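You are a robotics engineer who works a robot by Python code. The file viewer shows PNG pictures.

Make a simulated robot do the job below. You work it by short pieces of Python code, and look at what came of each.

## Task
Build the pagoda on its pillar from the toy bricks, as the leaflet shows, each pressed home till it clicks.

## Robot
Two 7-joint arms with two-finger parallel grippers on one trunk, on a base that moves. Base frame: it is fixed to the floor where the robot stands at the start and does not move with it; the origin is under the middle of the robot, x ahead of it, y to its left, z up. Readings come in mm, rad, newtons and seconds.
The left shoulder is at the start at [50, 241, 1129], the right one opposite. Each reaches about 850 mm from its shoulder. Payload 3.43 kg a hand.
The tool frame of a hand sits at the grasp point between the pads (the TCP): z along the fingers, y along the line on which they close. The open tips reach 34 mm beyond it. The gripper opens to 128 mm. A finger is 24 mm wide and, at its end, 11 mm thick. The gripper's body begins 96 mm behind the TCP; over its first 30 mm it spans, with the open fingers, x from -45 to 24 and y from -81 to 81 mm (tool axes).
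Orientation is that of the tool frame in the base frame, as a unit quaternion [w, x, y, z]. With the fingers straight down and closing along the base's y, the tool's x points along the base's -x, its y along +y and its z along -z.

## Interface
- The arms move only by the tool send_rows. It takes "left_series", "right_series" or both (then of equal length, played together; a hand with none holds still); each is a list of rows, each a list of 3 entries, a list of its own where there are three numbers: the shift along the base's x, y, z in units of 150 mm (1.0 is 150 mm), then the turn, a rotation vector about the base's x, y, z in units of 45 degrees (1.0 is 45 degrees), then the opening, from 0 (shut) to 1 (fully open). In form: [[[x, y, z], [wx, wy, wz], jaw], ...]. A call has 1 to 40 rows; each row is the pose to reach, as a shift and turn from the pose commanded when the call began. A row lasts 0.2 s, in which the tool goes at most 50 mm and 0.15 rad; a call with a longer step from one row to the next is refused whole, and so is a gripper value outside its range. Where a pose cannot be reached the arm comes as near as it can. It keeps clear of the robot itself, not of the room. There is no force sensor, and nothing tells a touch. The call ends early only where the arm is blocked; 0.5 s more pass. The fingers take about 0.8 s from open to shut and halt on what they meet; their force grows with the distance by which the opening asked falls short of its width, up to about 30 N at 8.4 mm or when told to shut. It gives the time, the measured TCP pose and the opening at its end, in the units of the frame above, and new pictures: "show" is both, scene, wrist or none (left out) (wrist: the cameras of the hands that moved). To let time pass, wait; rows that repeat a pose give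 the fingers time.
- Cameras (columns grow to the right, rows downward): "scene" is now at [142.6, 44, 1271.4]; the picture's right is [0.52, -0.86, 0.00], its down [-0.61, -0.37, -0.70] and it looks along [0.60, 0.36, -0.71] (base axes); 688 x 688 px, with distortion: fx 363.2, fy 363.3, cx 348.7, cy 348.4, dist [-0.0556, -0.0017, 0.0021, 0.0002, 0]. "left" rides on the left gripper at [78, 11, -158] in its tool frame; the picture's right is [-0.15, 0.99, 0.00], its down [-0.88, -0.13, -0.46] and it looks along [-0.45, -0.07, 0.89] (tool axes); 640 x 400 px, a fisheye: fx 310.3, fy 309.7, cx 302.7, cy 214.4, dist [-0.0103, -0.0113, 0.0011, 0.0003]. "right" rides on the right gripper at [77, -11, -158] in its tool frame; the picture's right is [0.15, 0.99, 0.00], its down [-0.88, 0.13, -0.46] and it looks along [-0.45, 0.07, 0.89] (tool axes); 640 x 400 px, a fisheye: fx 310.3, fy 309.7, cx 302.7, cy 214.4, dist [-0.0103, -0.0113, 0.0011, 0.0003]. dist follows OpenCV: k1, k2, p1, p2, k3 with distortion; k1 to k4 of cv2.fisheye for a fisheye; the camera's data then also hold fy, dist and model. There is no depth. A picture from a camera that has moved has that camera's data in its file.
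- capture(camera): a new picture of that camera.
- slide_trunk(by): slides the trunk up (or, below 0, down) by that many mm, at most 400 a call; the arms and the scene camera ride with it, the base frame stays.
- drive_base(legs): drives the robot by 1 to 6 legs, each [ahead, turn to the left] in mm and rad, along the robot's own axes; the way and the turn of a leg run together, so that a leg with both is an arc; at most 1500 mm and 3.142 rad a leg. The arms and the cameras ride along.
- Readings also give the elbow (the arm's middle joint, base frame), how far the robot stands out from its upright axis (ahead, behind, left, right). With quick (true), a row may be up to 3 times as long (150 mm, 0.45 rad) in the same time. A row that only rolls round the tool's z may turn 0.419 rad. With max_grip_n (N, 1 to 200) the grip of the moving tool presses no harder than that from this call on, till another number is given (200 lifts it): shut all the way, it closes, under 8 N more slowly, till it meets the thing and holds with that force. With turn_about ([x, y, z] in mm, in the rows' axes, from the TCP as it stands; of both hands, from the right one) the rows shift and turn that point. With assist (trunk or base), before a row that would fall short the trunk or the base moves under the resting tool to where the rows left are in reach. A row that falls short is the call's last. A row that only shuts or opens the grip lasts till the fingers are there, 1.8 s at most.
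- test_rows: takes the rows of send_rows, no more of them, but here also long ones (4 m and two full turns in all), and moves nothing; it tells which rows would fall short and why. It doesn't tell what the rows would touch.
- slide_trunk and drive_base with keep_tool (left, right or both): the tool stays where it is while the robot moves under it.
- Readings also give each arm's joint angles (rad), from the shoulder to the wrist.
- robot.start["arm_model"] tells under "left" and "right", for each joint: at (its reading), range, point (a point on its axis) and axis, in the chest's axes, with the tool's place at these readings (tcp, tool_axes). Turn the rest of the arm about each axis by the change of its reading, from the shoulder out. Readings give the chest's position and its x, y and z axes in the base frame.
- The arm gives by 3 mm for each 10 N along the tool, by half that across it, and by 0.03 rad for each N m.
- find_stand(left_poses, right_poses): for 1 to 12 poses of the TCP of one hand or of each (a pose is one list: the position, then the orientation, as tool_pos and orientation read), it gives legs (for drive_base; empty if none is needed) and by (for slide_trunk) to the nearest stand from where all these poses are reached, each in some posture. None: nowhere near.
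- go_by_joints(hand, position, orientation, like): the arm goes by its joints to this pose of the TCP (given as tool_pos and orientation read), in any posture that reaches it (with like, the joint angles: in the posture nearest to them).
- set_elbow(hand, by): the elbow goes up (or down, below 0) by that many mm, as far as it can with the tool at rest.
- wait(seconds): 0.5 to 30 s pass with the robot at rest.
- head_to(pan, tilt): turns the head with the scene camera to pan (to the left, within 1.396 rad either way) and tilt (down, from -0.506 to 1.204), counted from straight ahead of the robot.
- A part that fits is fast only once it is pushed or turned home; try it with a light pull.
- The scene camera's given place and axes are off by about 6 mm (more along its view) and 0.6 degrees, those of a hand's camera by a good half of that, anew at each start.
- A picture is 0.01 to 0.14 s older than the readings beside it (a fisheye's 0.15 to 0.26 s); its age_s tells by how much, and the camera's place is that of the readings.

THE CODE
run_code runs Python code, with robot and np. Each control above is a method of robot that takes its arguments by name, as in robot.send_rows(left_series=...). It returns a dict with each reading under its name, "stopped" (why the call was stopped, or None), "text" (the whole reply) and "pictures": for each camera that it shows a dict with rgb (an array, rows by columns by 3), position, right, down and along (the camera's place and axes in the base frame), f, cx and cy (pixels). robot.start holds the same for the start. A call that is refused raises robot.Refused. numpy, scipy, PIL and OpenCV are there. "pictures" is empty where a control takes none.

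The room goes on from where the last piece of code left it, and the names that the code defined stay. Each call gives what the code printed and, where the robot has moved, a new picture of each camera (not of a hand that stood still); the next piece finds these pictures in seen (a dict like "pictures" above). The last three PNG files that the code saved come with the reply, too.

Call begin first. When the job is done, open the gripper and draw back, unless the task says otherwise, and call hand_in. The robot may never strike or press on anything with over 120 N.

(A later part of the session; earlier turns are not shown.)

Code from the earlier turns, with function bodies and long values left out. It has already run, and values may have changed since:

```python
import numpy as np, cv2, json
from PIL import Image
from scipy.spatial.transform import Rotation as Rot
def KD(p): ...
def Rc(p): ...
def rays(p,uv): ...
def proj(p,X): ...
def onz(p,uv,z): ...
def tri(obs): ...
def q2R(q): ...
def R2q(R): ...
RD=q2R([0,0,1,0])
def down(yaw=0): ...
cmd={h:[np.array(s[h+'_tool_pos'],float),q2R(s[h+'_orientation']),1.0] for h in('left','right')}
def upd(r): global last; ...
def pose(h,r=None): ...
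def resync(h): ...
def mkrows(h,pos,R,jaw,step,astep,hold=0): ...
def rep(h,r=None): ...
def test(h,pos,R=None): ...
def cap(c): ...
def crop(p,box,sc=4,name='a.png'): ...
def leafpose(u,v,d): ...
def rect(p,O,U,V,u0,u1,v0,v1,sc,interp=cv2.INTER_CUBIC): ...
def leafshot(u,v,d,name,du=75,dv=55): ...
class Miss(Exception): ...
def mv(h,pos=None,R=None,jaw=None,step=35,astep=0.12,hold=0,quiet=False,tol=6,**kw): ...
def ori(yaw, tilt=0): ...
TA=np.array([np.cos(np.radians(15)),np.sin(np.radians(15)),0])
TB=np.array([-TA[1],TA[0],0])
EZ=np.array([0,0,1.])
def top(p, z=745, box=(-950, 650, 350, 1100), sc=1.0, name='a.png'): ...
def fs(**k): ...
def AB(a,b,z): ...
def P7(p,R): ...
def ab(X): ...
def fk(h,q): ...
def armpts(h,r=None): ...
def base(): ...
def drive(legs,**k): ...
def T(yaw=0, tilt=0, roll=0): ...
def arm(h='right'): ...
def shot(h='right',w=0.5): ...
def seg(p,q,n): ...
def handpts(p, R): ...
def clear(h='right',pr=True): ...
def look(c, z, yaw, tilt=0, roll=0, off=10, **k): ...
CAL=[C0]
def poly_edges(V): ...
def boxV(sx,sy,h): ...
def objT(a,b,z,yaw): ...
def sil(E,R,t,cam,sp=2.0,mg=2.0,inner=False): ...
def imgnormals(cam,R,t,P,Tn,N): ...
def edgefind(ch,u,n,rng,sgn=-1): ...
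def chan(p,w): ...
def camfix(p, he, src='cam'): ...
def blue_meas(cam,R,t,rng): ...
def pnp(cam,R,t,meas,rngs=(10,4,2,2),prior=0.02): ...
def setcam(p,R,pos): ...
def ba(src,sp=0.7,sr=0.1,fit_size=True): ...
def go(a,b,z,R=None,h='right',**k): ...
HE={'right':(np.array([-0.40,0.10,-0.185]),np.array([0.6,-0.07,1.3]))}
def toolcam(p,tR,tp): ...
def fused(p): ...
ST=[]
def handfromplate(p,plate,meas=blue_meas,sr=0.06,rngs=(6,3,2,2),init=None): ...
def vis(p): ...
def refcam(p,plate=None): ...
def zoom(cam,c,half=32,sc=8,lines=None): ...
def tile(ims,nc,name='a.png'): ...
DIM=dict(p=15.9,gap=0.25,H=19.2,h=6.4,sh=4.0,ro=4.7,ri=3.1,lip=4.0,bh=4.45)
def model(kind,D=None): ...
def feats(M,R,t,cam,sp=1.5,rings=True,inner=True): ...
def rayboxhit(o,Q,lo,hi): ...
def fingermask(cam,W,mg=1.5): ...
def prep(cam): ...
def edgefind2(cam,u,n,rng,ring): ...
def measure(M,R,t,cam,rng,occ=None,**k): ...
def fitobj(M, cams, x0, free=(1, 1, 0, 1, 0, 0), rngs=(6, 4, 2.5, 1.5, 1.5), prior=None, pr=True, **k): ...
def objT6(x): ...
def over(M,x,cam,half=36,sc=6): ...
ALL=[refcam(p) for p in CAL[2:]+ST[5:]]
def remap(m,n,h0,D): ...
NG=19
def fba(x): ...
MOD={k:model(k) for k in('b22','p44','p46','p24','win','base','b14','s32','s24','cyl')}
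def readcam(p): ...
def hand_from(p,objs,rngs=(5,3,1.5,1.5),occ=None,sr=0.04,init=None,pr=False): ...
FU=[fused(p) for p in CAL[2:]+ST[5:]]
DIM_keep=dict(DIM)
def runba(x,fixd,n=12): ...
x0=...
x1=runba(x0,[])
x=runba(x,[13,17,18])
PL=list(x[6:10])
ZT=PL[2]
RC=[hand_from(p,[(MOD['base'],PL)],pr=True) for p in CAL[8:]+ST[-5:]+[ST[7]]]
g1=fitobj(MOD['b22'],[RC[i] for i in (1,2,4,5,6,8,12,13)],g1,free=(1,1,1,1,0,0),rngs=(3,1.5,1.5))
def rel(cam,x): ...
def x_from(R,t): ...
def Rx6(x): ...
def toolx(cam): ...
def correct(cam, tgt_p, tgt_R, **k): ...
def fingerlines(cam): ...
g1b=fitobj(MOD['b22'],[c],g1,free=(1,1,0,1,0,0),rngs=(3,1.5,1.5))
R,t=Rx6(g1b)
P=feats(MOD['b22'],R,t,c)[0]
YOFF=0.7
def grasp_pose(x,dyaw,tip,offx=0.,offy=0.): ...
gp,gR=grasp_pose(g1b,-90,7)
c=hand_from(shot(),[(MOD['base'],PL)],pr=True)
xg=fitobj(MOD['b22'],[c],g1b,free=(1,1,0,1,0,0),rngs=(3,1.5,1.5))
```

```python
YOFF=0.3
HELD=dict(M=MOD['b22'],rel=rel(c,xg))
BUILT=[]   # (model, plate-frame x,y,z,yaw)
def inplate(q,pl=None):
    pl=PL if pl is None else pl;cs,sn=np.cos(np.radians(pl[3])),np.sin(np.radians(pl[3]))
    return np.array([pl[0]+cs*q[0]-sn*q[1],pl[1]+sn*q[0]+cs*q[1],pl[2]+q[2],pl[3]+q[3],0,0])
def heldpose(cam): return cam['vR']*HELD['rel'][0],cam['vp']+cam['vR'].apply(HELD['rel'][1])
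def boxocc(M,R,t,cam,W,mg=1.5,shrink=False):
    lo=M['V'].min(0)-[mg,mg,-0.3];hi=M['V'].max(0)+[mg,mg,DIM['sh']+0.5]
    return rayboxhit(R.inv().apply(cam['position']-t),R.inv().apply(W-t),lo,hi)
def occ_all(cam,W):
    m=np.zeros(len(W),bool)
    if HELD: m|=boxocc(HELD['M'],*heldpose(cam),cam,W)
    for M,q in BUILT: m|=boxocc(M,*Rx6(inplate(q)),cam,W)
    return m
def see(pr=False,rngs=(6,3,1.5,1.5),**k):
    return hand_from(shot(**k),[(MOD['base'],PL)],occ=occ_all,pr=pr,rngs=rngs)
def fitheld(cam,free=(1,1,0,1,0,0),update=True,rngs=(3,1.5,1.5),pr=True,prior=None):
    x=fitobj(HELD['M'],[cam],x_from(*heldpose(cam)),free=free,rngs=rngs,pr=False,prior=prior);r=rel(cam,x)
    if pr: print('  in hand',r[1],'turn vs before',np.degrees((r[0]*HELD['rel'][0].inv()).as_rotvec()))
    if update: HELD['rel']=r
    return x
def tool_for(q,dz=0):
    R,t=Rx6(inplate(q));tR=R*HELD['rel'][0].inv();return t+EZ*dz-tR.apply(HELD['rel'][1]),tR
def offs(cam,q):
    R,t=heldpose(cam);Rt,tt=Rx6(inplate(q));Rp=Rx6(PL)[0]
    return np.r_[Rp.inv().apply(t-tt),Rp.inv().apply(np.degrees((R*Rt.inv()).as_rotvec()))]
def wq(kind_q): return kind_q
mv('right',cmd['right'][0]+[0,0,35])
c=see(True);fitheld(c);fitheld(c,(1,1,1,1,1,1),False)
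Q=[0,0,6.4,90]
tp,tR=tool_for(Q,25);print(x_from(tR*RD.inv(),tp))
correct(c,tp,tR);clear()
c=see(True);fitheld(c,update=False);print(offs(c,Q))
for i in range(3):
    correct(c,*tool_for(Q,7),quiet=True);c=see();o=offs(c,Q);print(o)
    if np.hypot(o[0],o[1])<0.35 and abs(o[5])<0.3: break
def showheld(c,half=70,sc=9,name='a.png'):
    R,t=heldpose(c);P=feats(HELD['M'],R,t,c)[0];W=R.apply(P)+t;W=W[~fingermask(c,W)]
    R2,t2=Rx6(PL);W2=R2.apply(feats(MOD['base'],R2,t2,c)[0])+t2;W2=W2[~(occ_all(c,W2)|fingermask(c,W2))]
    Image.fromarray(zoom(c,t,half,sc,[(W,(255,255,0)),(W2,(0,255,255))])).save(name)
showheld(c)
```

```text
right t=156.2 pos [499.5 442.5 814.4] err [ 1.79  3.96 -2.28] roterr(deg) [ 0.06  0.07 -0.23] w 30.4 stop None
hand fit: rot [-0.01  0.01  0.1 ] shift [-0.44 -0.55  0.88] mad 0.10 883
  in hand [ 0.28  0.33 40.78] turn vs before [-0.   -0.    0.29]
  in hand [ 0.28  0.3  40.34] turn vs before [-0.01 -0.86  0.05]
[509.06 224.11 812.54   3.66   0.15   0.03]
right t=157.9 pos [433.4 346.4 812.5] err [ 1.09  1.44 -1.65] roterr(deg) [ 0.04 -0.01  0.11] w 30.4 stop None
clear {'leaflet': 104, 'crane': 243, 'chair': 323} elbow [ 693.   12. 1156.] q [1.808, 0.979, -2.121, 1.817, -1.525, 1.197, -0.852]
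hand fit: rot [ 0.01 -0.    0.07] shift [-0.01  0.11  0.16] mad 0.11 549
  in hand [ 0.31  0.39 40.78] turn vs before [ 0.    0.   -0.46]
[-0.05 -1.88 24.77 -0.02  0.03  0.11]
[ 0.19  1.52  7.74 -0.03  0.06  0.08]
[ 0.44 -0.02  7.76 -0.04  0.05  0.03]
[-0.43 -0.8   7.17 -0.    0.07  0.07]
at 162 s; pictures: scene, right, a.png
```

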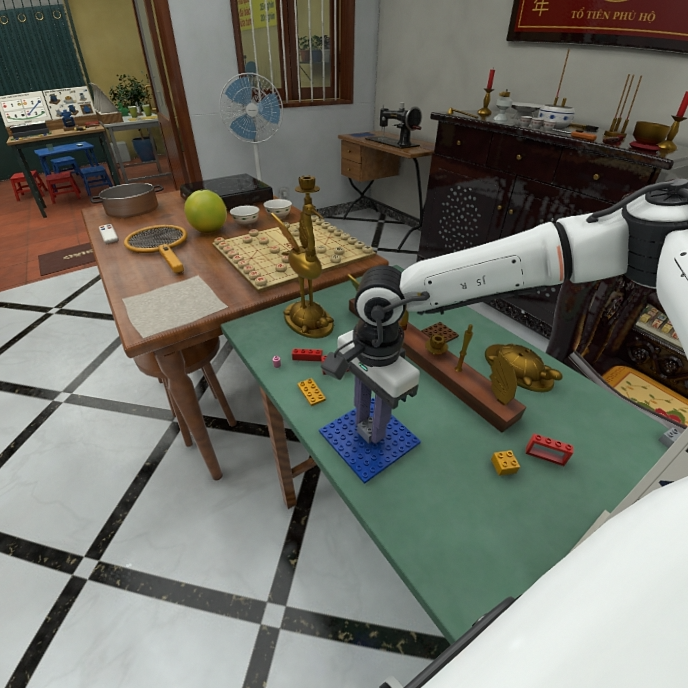

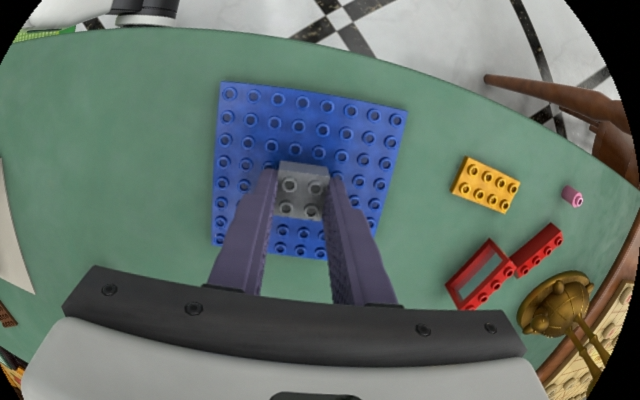

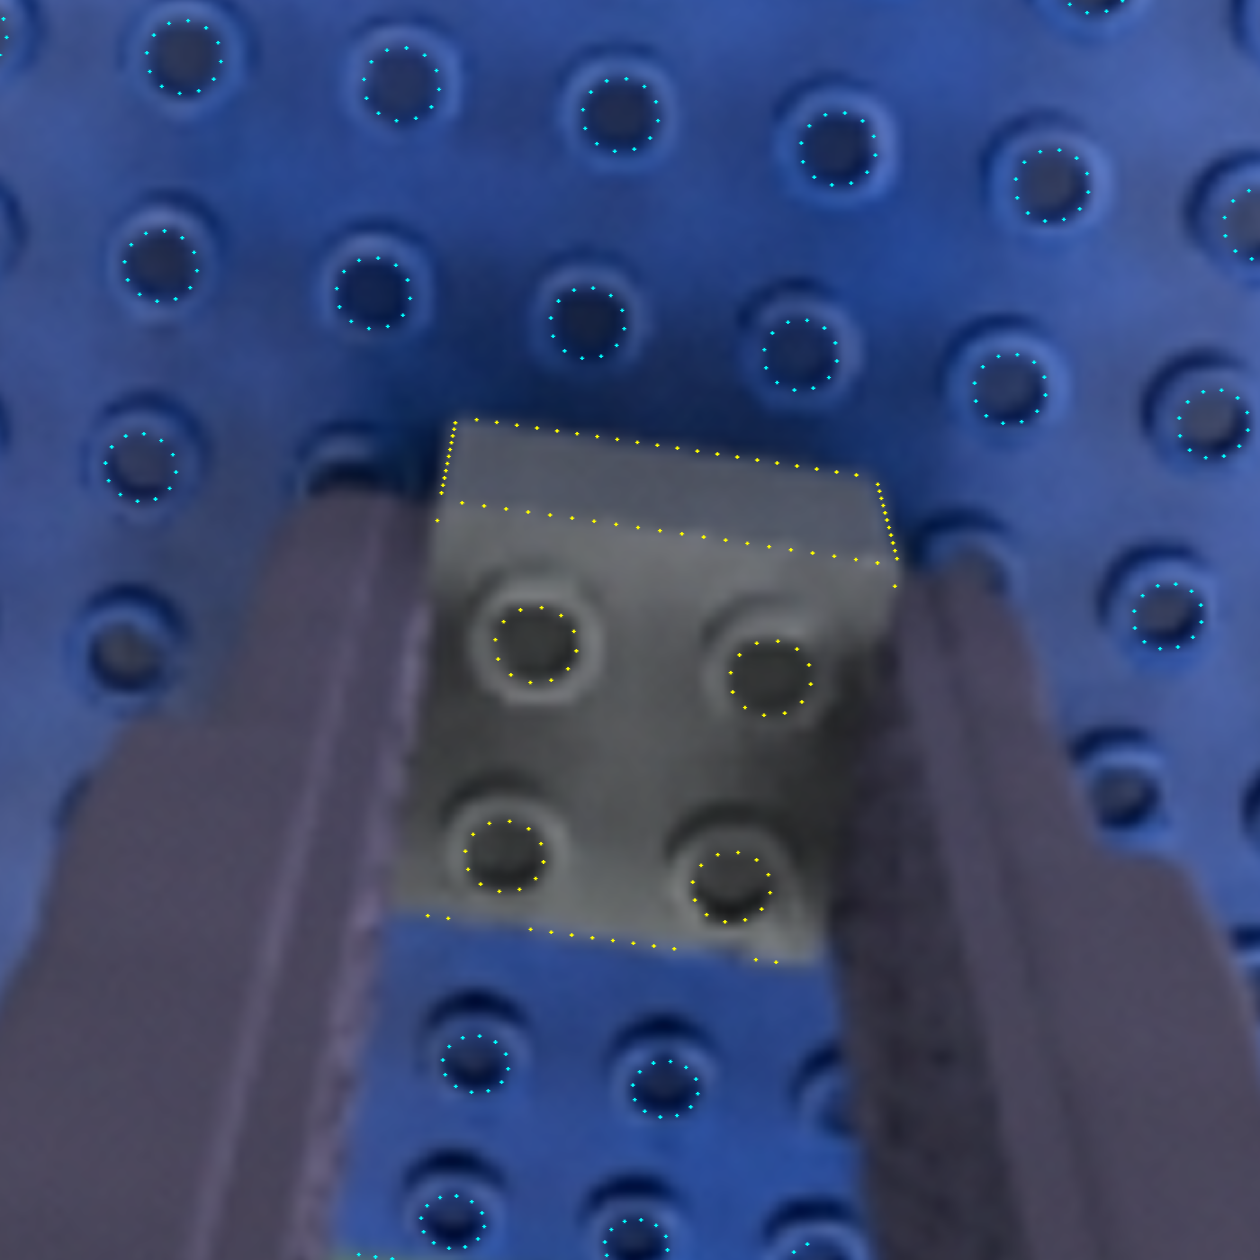

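```python
Z0=dict()
def mark(c,q):  # free-air reference for the lag
    Z0['off']=cmd['right'][0][2]-offs(c,q)[2]
def stepdown(c,q,dz,gain=0.7,pr=True,**k):
    o=offs(c,q);Rp=Rx6(PL)[0];p=cmd['right'][0]-Rp.apply([o[0],o[1],0])*gain;p[2]=Z0['off']+dz
    mv('right',p,quiet=True,step=4,tol=45,**k);c=see();o=offs(c,q)
    sh=ab(c['dx'][3:])
    if pr: print('aim %.1f'%dz,'offs',o,'lag %.1f'%(o[2]-dz),'plate-vs-reading',-sh,'w',c['w'],'mad %.2f'%c['mad'])
    return c
mark(c,Q)
for dz in (5.5,3.5,1.5): c=stepdown(c,Q,dz)
fitheld(c,update=False);showheld(c)
```

```text
aim 5.5 offs [ 0.14 -0.04  5.   -0.   -0.02  0.09] lag -0.5 plate-vs-reading [-0.65  0.1   0.01] w 30.4 mad 0.12
aim 3.5 offs [-0.22  0.21  3.45 -0.06 -0.03  0.05] lag -0.0 plate-vs-reading [-0.29 -0.23  0.41] w 30.4 mad 0.12
aim 1.5 offs [ 0.31 -0.01  2.67 -0.02 -0.04 -0.23] lag 1.2 plate-vs-reading [-0.72 -0.25 -0.14] w 30.4 mad 0.12
  in hand [ 0.31  0.36 40.78] turn vs before [ 0.    0.   -0.52]
at 165 s; pictures: scene, right, a.png
```

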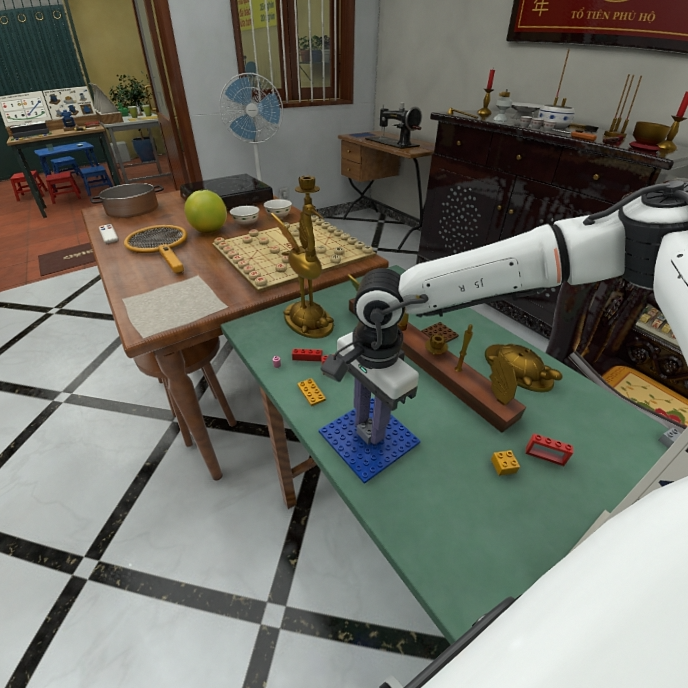

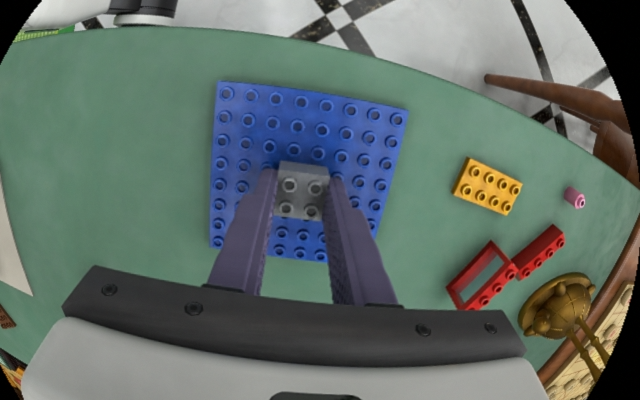

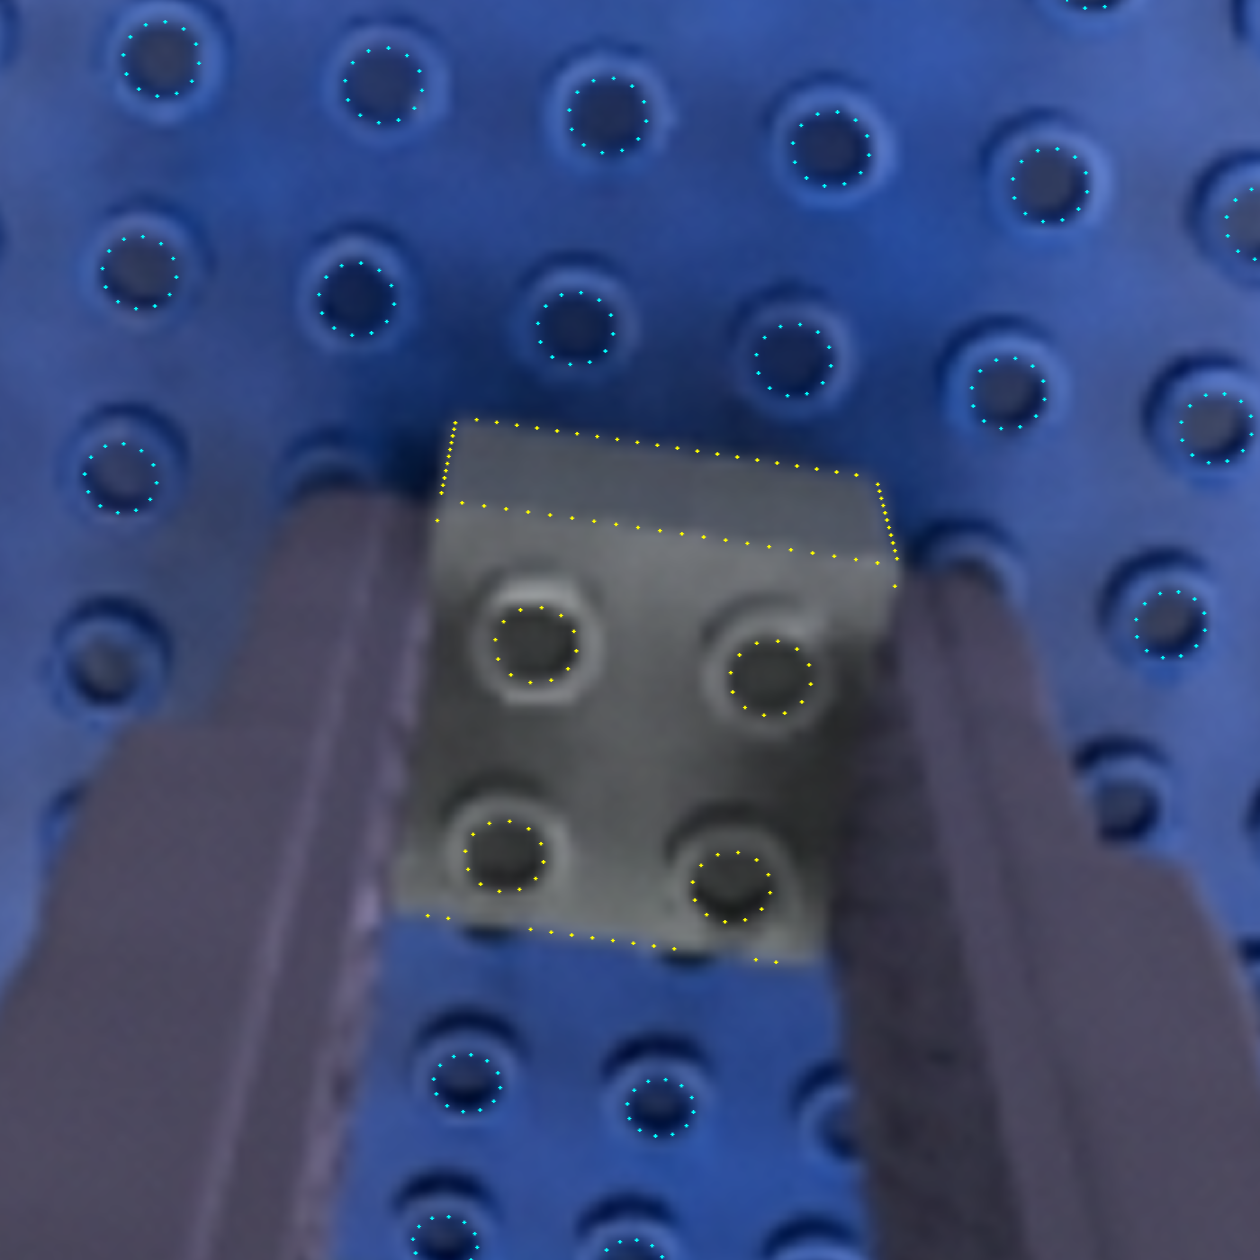

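```python
for dz in (-0.5,-2.5,-4.5,-6.5):
    c=stepdown(c,Q,dz,gain=0); fitheld(c,(1,1,1,1,0,0),update=False)
showheld(c)
```

```text
aim -0.5 offs [ 0.31 -0.02  2.58 -0.02 -0.04 -0.23] lag 3.1 plate-vs-reading [-0.76 -0.24 -0.15] w 30.4 mad 0.12
  in hand [ 0.71  0.27 39.76] turn vs before [ 0.   0.  -0.4]
aim -2.5 offs [ 0.28  0.01  2.21 -0.05 -0.15 -0.22] lag 4.7 plate-vs-reading [-1.12  0.34  0.44] w 30.4 mad 0.13
  in hand [ 0.74  0.23 39.66] turn vs before [ 0.    0.   -0.29]
aim -4.5 offs [ 0.33  0.04  0.92  0.04 -0.26 -0.24] lag 5.4 plate-vs-reading [-0.68 -0.16  0.25] w 30.4 mad 0.12
  in hand [ 0.75  0.28 39.6 ] turn vs before [ 0.    0.   -0.36]
aim -6.5 offs [ 0.31  0.03 -0.68 -0.08 -0.13 -0.2 ] lag 5.8 plate-vs-reading [-0.96 -0.05 -0.37] w 30.4 mad 0.13
  in hand [ 0.67  0.27 39.8 ] turn vs before [ 0.    0.   -0.27]
at 169 s; pictures: scene, right, a.png
```

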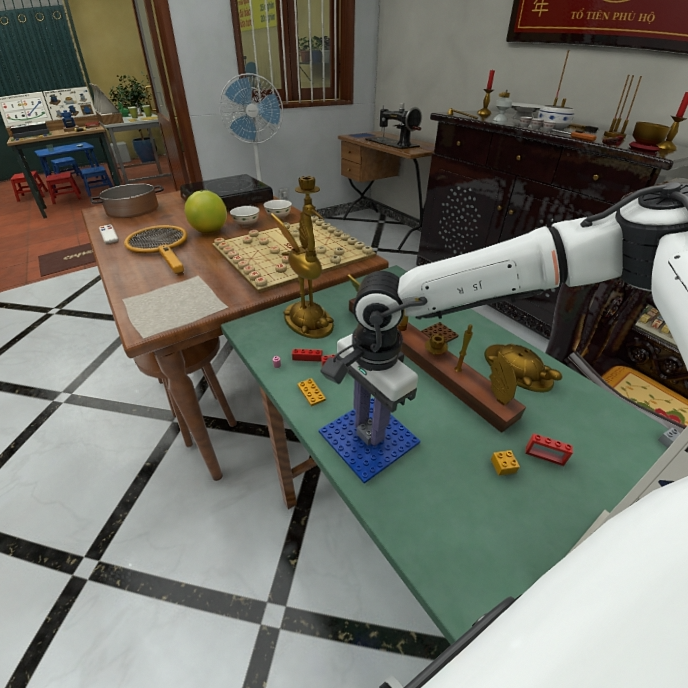

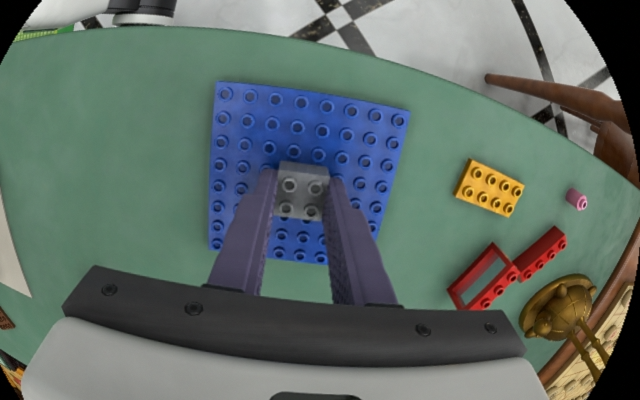

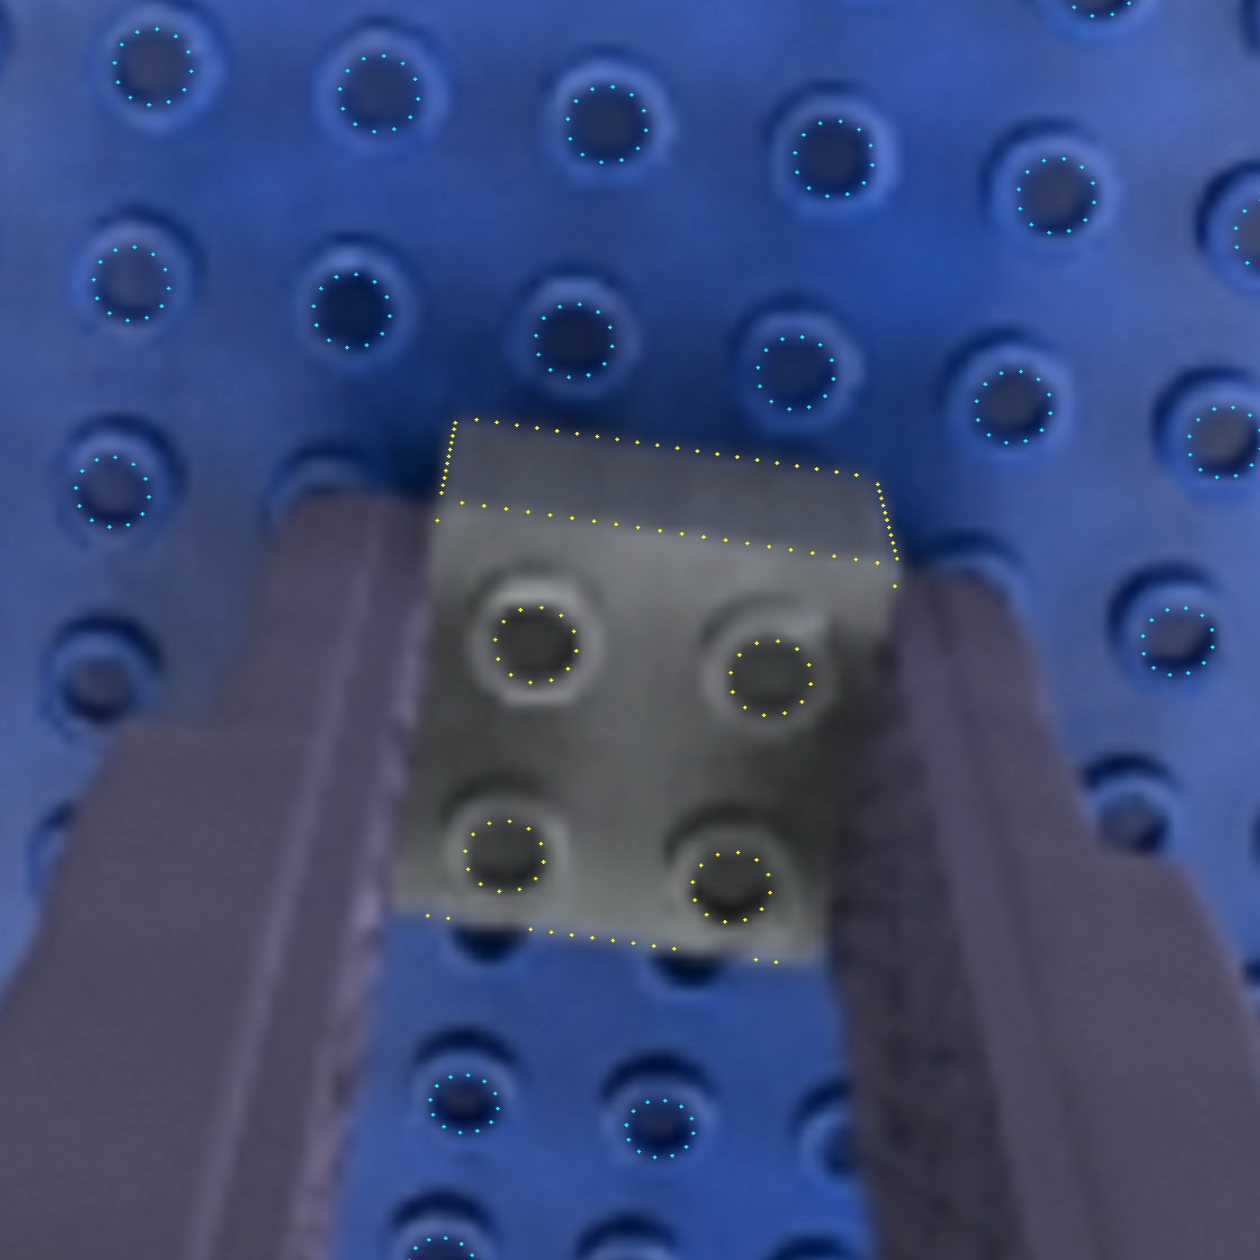

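```python
for dz in (-8.5,-10.5):
    c=stepdown(c,Q,dz,gain=0); fitheld(c,(1,1,1,1,0,0),update=False)
c=stepdown(c,Q,-1.5,gain=0)
mv('right',jaw=46/128,hold=2,tol=10)
BUILT.append((MOD['b22'],Q));HELD=None
mv('right',cmd['right'][0]+[0,0,45])
def replate(n=1):
    # put the plate's world pose where the readings see it
    global PL
    p=shot();c=readcam(p);PL=list(fitobj(MOD['base'],[c],PL,free=(1,1,0,1,0,0),occ=occ_all,sp=2)[:4]);return hand_from(p,[(MOD['base'],PL)],occ=occ_all)
c=replate();cs=[c]
for yaw,tilt in((3.5,30),):
    look(PL[:2],835,yaw,tilt,0,15);cs.append(see(True));clear()
x=fitobj(MOD['b22'],cs,inplate(Q),free=(1,1,1,1,0,0),rngs=(3,1.5,1.5));print(x-inplate(Q))
tile([over(MOD['b22'],inplate(Q),c,45,9) for c in cs],2)
```

```text
aim -8.5 offs [ 0.32  0.03 -0.68 -0.08 -0.13 -0.2 ] lag 7.8 plate-vs-reading [-0.97 -0.05 -0.42] w 30.4 mad 0.13
  in hand [ 0.65  0.29 39.88] turn vs before [ 0.    0.   -0.42]
aim -10.5 offs [ 0.31  0.04 -0.7  -0.08 -0.13 -0.2 ] lag 9.8 plate-vs-reading [-1.04  0.01 -0.46] w 30.4 mad 0.12
  in hand [ 0.68  0.25 39.74] turn vs before [ 0.    0.   -0.31]
aim -1.5 offs [ 0.32  0.02 -0.69 -0.11 -0.04 -0.2 ] lag 0.8 plate-vs-reading [-0.91  0.   -0.84] w 30.4 mad 0.12
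right t=173.0 pos [432.6 348.7 786.6] err [0.84 3.13 0.38] roterr(deg) [-0.2   0.07  0.2 ] w 45.5 stop None
right t=173.9 pos [433.4 348.3 832.9] err [1.64 2.73 1.68] roterr(deg) [-0.08  0.09  0.2 ] w 45.5 stop None
base [507.61 224.59 740.35   3.8    0.     0.  ] mad 0.10 n 617
hand fit: rot [ 0.01  0.   -0.08] shift [-0.63 -0.5   0.54] mad 0.15 843
clear {'leaflet': 174, 'crane': 285, 'chair': 406} elbow [ 586.   95. 1190.] q [1.852, 0.527, -2.185, 1.82, -1.658, 1.538, -0.398]
b22 [507.4  224.6  747.06  93.93   0.     0.  ] mad 0.16 n 330
[-0.2   0.01  0.31  0.13  0.    0.  ]
at 176 s; pictures: scene, right, a.png
```

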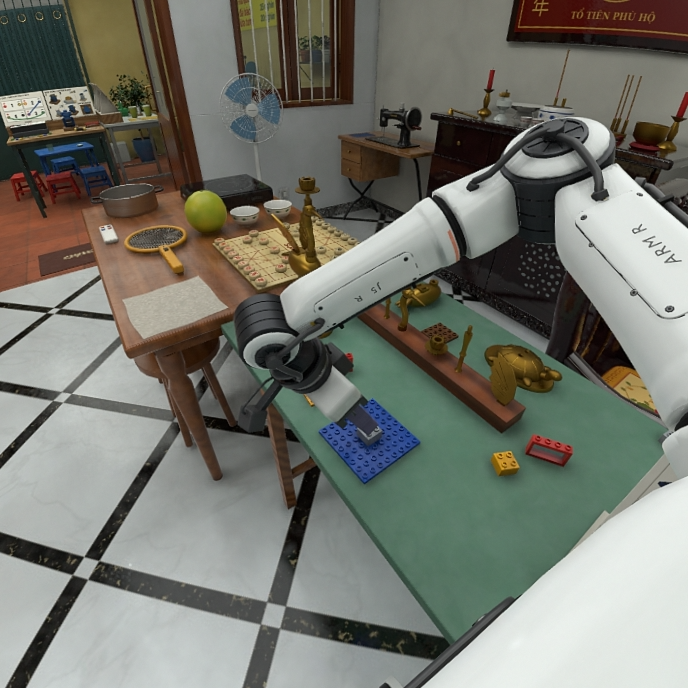

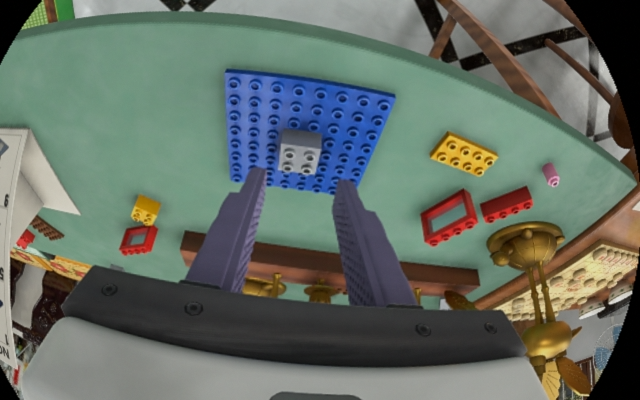

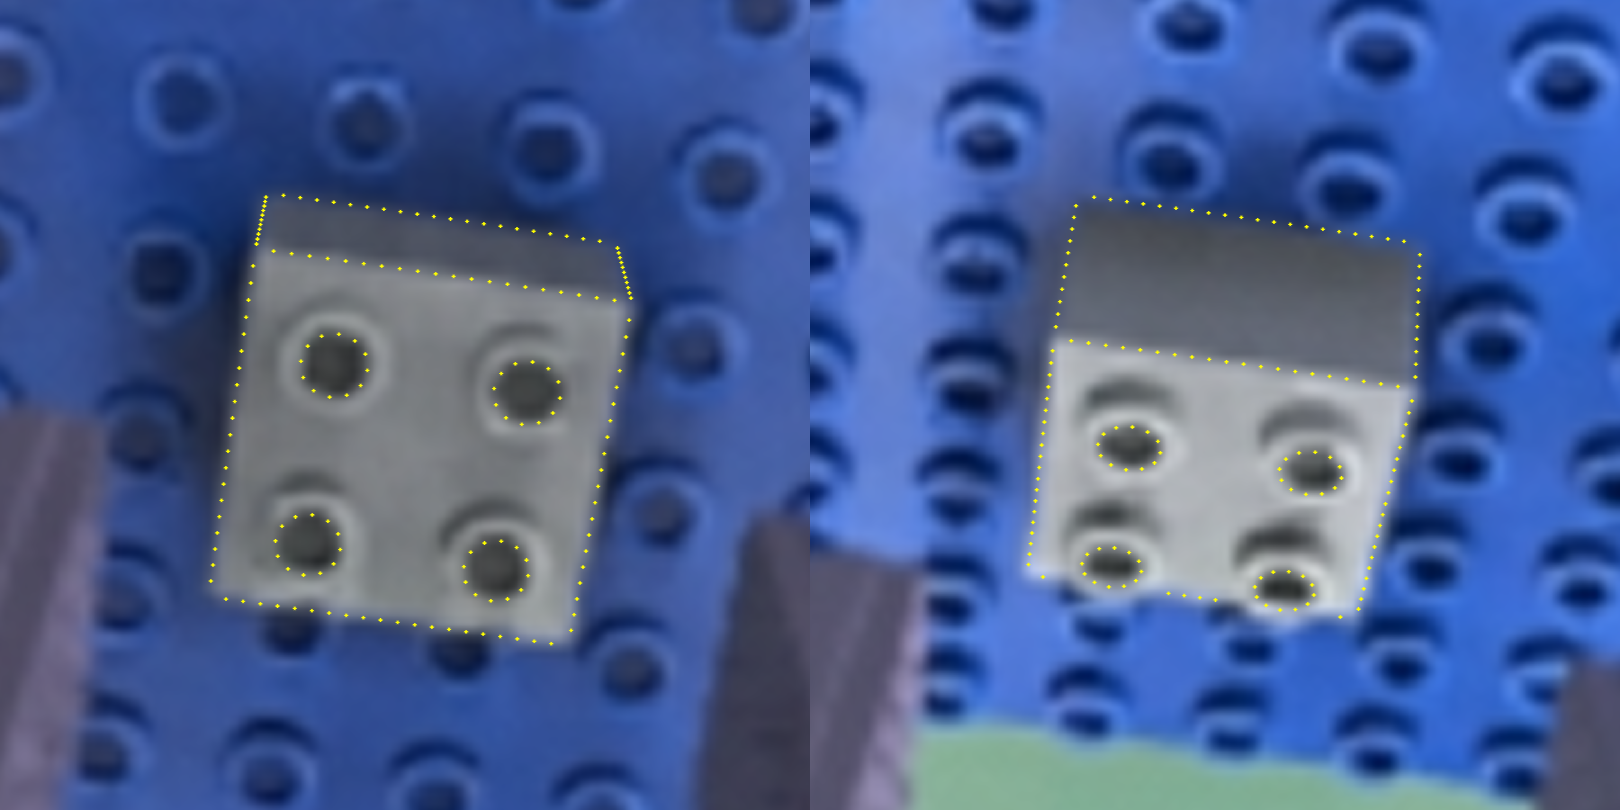

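```python
def safego(a,b,z,R=None,seglen=70,minc=30,pr=True,**k):
    p0,R0=cmd['right'][0].copy(),cmd['right'][1];R=R0 if R is None else R;p1=AB(a,b,z);w=(R*R0.inv()).as_rotvec()
    n=max(1,int(np.ceil(np.linalg.norm(p1-p0)/seglen)),int(np.ceil(np.linalg.norm(w)/0.5)));worst={}
    for i in range(1,n+1):
        mv('right',p0+(p1-p0)*i/n,Rot.from_rotvec(w*i/n)*R0,quiet=True,tol=9,**k);cl=clear(pr=False)
        for kk,v in cl.items(): worst[kk]=min(worst.get(kk,999),v)
        if min(cl.values())<minc: clear();raise Miss('too near')
    if pr: print('at',ab(pose('right')[0]).round(),'worst',worst,end=' ');clear()
safego(560,200,950,T(0))
safego(780,80,1000,T(0))
safego(900,-80,1000,T(0))
c=readcam(shot());Image.fromarray(rect(c,[0,0,755],-TB,TA,-100,550,680,1080,2.4)).save('a.png')
```

```text
at [564. 202. 950.] worst {'leaflet': 108, 'crane': 216, 'chair': 334} clear {'leaflet': 108, 'crane': 216, 'chair': 334} elbow [ 723.  -54. 1185.] q [2.105, 1.18, -2.025, 1.857, -1.368, 1.557, -0.946]
at [ 784.   82. 1001.] worst {'leaflet': 49, 'crane': 250, 'chair': 219} clear {'leaflet': 49, 'crane': 393, 'chair': 219} elbow [ 752. -190. 1110.] q [2.272, 1.709, -1.833, 1.67, -1.618, 2.011, -1.613]
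at [905. -78. 998.] worst {'leaflet': 48, 'crane': 458, 'chair': 181} clear {'leaflet': 86, 'crane': 591, 'chair': 193} elbow [ 723. -305. 1156.] q [1.407, 2.077, -1.173, 1.454, -1.515, 1.833, -2.178]
at 188 s; pictures: scene, right, a.png
```

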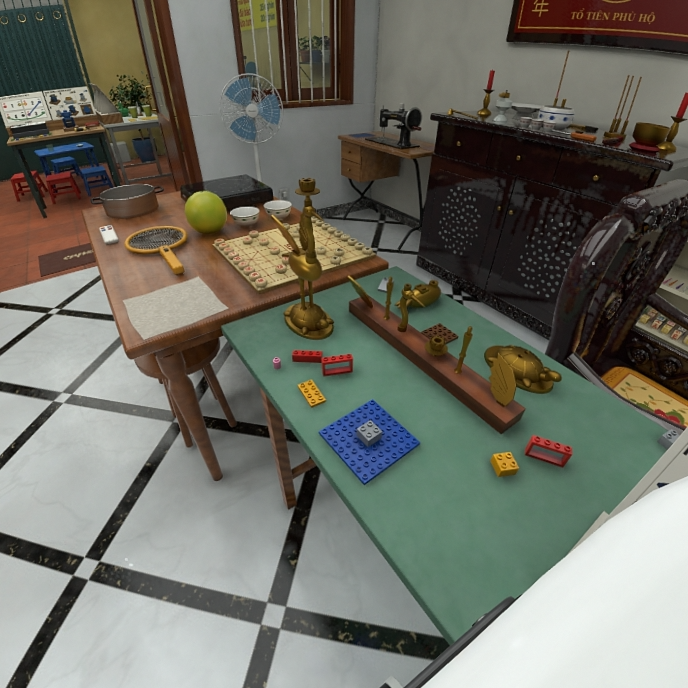

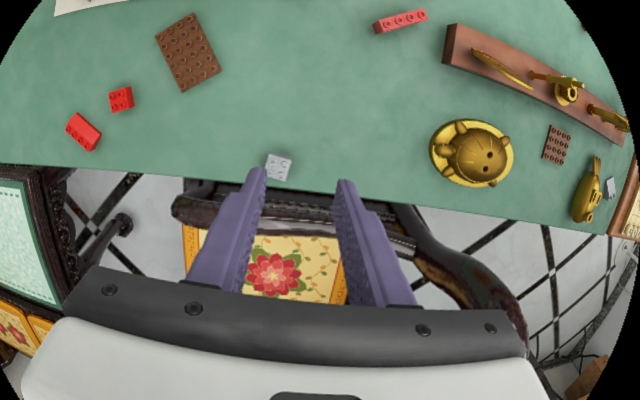

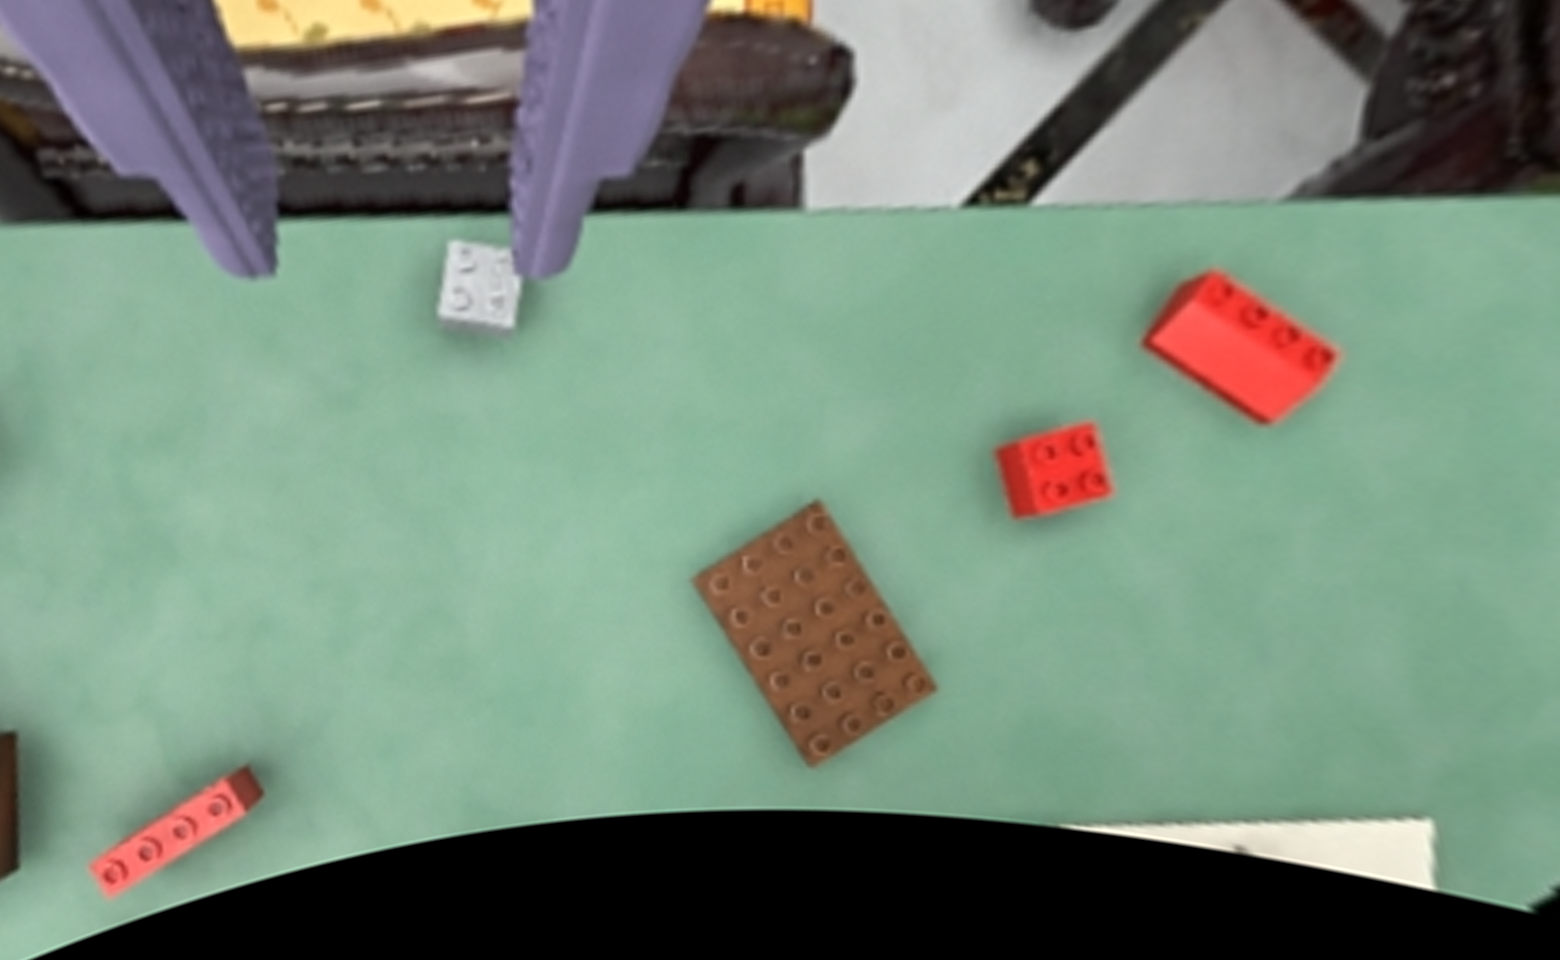

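```python
def elbow(by):
    p0=pose('right')[0];upd(robot.set_elbow(hand='right',by=by));print('tool moved',(pose('right')[0]-p0).round(1),end=' ');return clear()
FAR=c
x46=fitobj(MOD['p46'],[c],[816,-240,ZT,-58]);xs2=fitobj(MOD['s24'],[c],[936,-416,ZT,-35]);g2=fitobj(MOD['b22'],[c],[960,-100,ZT,-6])
tile([over(MOD['p46'],x46,c,48,5),over(MOD['s24'],xs2,c,30,8),over(MOD['b22'],g2,c,24,10)],3)
elbow(100)
safego(g2[0],g2[1],900,T(g2[3]),seglen=50,jaw=52/128)
safego(g2[0],g2[1],ZT+34+35,seglen=35)
```

```text
p46 [ 815.59 -243.26  740.35  -57.92    0.      0.  ] mad 0.16 n 517
s24 [ 935.77 -420.28  740.35  -33.43    0.      0.  ] mad 0.23 n 263
b22 [ 960.4  -100.62  740.35   -8.77    0.      0.  ] mad 0.16 n 143
tool moved [-1.4  1.2 -0.2] clear {'leaflet': 155, 'crane': 589, 'chair': 193} elbow [ 701. -298. 1252.] q [0.846, 2.224, -1.101, 1.456, -1.138, 1.487, -2.26]
at [962. -97. 898.] worst {'leaflet': 125, 'crane': 607, 'chair': 176} clear {'leaflet': 125, 'crane': 646, 'chair': 176} elbow [ 728. -269. 1211.] q [0.899, 2.047, -1.391, 1.206, -1.122, 1.292, -2.306]
at [962. -98. 809.] worst {'leaflet': 105, 'crane': 646, 'chair': 175} clear {'leaflet': 105, 'crane': 646, 'chair': 176} elbow [ 741. -247. 1182.] q [0.939, 1.93, -1.648, 1.171, -1.051, 1.068, -2.335]
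at 194 s; pictures: scene, right, a.png
```

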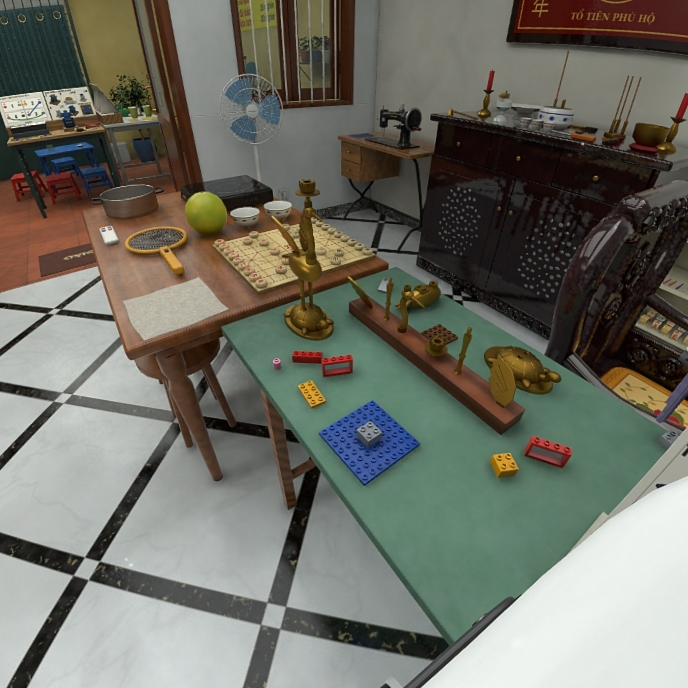

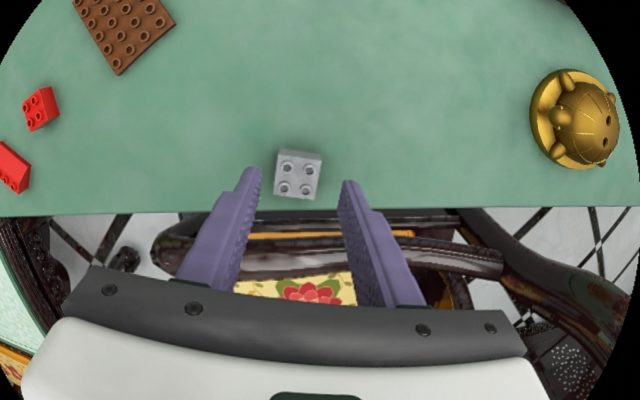

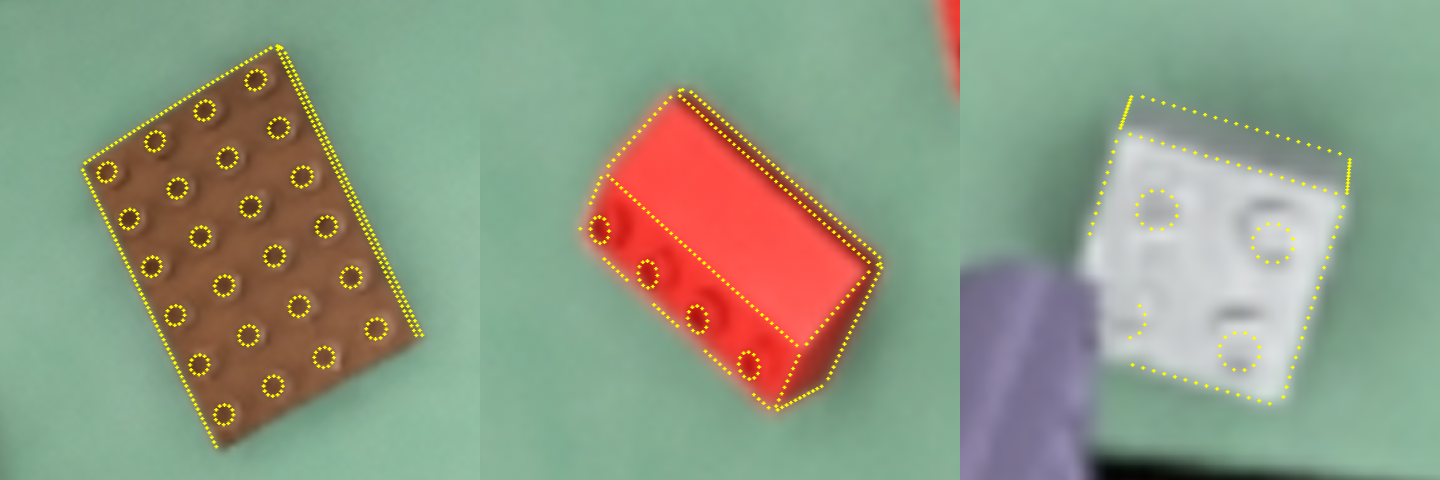

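```python
def aim(M,x,dyaw,tip,offx=0,offy=0,ref=None,tolxy=0.9,tolz=0.7,n=4,first=(5,3,1.5,1.5),**k):
    for i in range(n+1):
        p=shot();c=readcam(p) if ref is None else hand_from(p,[(MOD['base'],PL)],occ=occ_all)
        x=fitobj(M,[c],x,free=(1,1,0,M['kind']!='cyl',0,0),rngs=first,pr=False,**k)
        gp,gR=grasp_pose(x,dyaw,tip,offx,offy);e=gp-c['vp'];er=np.degrees((gR*c['vR'].inv()).as_rotvec())
        print(' obj',x[:4],'to go',ab(e),ab(er))
        if (np.hypot(e[0],e[1])<tolxy and abs(e[2])<tolz and np.abs(er).max()<0.6) or i==n: break
        g=1 if i==0 else 0.8
        mv('right',cmd['right'][0]+e*g,Rot.from_rotvec(np.radians(er)*g)*cmd['right'][1],quiet=True,step=8,tol=9)
    return x,c
def snap(Rr):
    Mx=Rr.as_matrix();S=np.round(Mx);return Rot.from_matrix(S) if abs(abs(np.linalg.det(S))-1)<1e-6 and np.abs(S-Mx).max()<0.1 else Rr
def grab(M,x,lift=30,**k):
    global HELD
    mv('right',jaw=0.0,hold=1,quiet=True,tol=9,**k);c=readcam(shot());print('width',c['w'])
    x=fitobj(M,[c],x,free=(1,1,0,M['kind']!='cyl',0,0),rngs=(3,1.5,1.5));HELD=dict(M=M,rel=rel(c,x));print('  rel',HELD['rel'][1])
    mv('right',cmd['right'][0]+[0,0,lift],quiet=True,step=10,tol=9);c=readcam(shot());print('width',c['w'])
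    fitheld(c,(1,1,1,1,1,1),False)
    HELD['rel']=(snap(HELD['rel'][0]),HELD['rel'][1]);xh=fitheld(c,(1,1,1,0,0,0),prior=[20,20,0.5,1,1,1])
    Image.fromarray(over(M,xh,c,70,8)).save('a.png');return c
g2,c=aim(MOD['b22'],g2,0,30,tolxy=1.5,tolz=3)
g2,c=aim(MOD['b22'],g2,0,7)
c=grab(MOD['b22'],g2);clear()
```

```text
obj [ 961.51 -101.4   740.35   -8.7 ] to go [-0.67 -3.67 -4.89] [-0.14 -0.21 -0.07]
 obj [ 960.81 -101.34  740.35   -8.73] to go [ 0.15  0.2  -0.45] [ 0.21  0.21 -0.15]
 obj [ 960.69 -101.27  740.35   -8.71] to go [  0.01   0.21 -23.5 ] [ 0.2   0.22 -0.14]
 obj [ 960.35 -101.71  740.35   -8.68] to go [-1.7   0.34  0.25] [-0.06 -0.22 -0.02]
 obj [ 960.57 -101.81  740.35   -8.74] to go [-0.07  0.07  0.34] [-0.09 -0.25 -0.11]
width 30.4
b22 [ 960.95 -102.35  740.35   -8.52    0.      0.  ] mad 0.18 n 126
  rel [-0.2   0.33 40.82]
width 30.4
  in hand [-0.58  0.21 41.49] turn vs before [0.63 0.   0.22]
  in hand [-0.5   0.31 41.41] turn vs before [ 0. -0.  0.]
clear {'leaflet': 107, 'crane': 646, 'chair': 179} elbow [ 740. -249. 1185.] q [0.923, 1.941, -1.642, 1.178, -1.042, 1.065, -2.334]
at 202 s; pictures: scene, right, a.png
```

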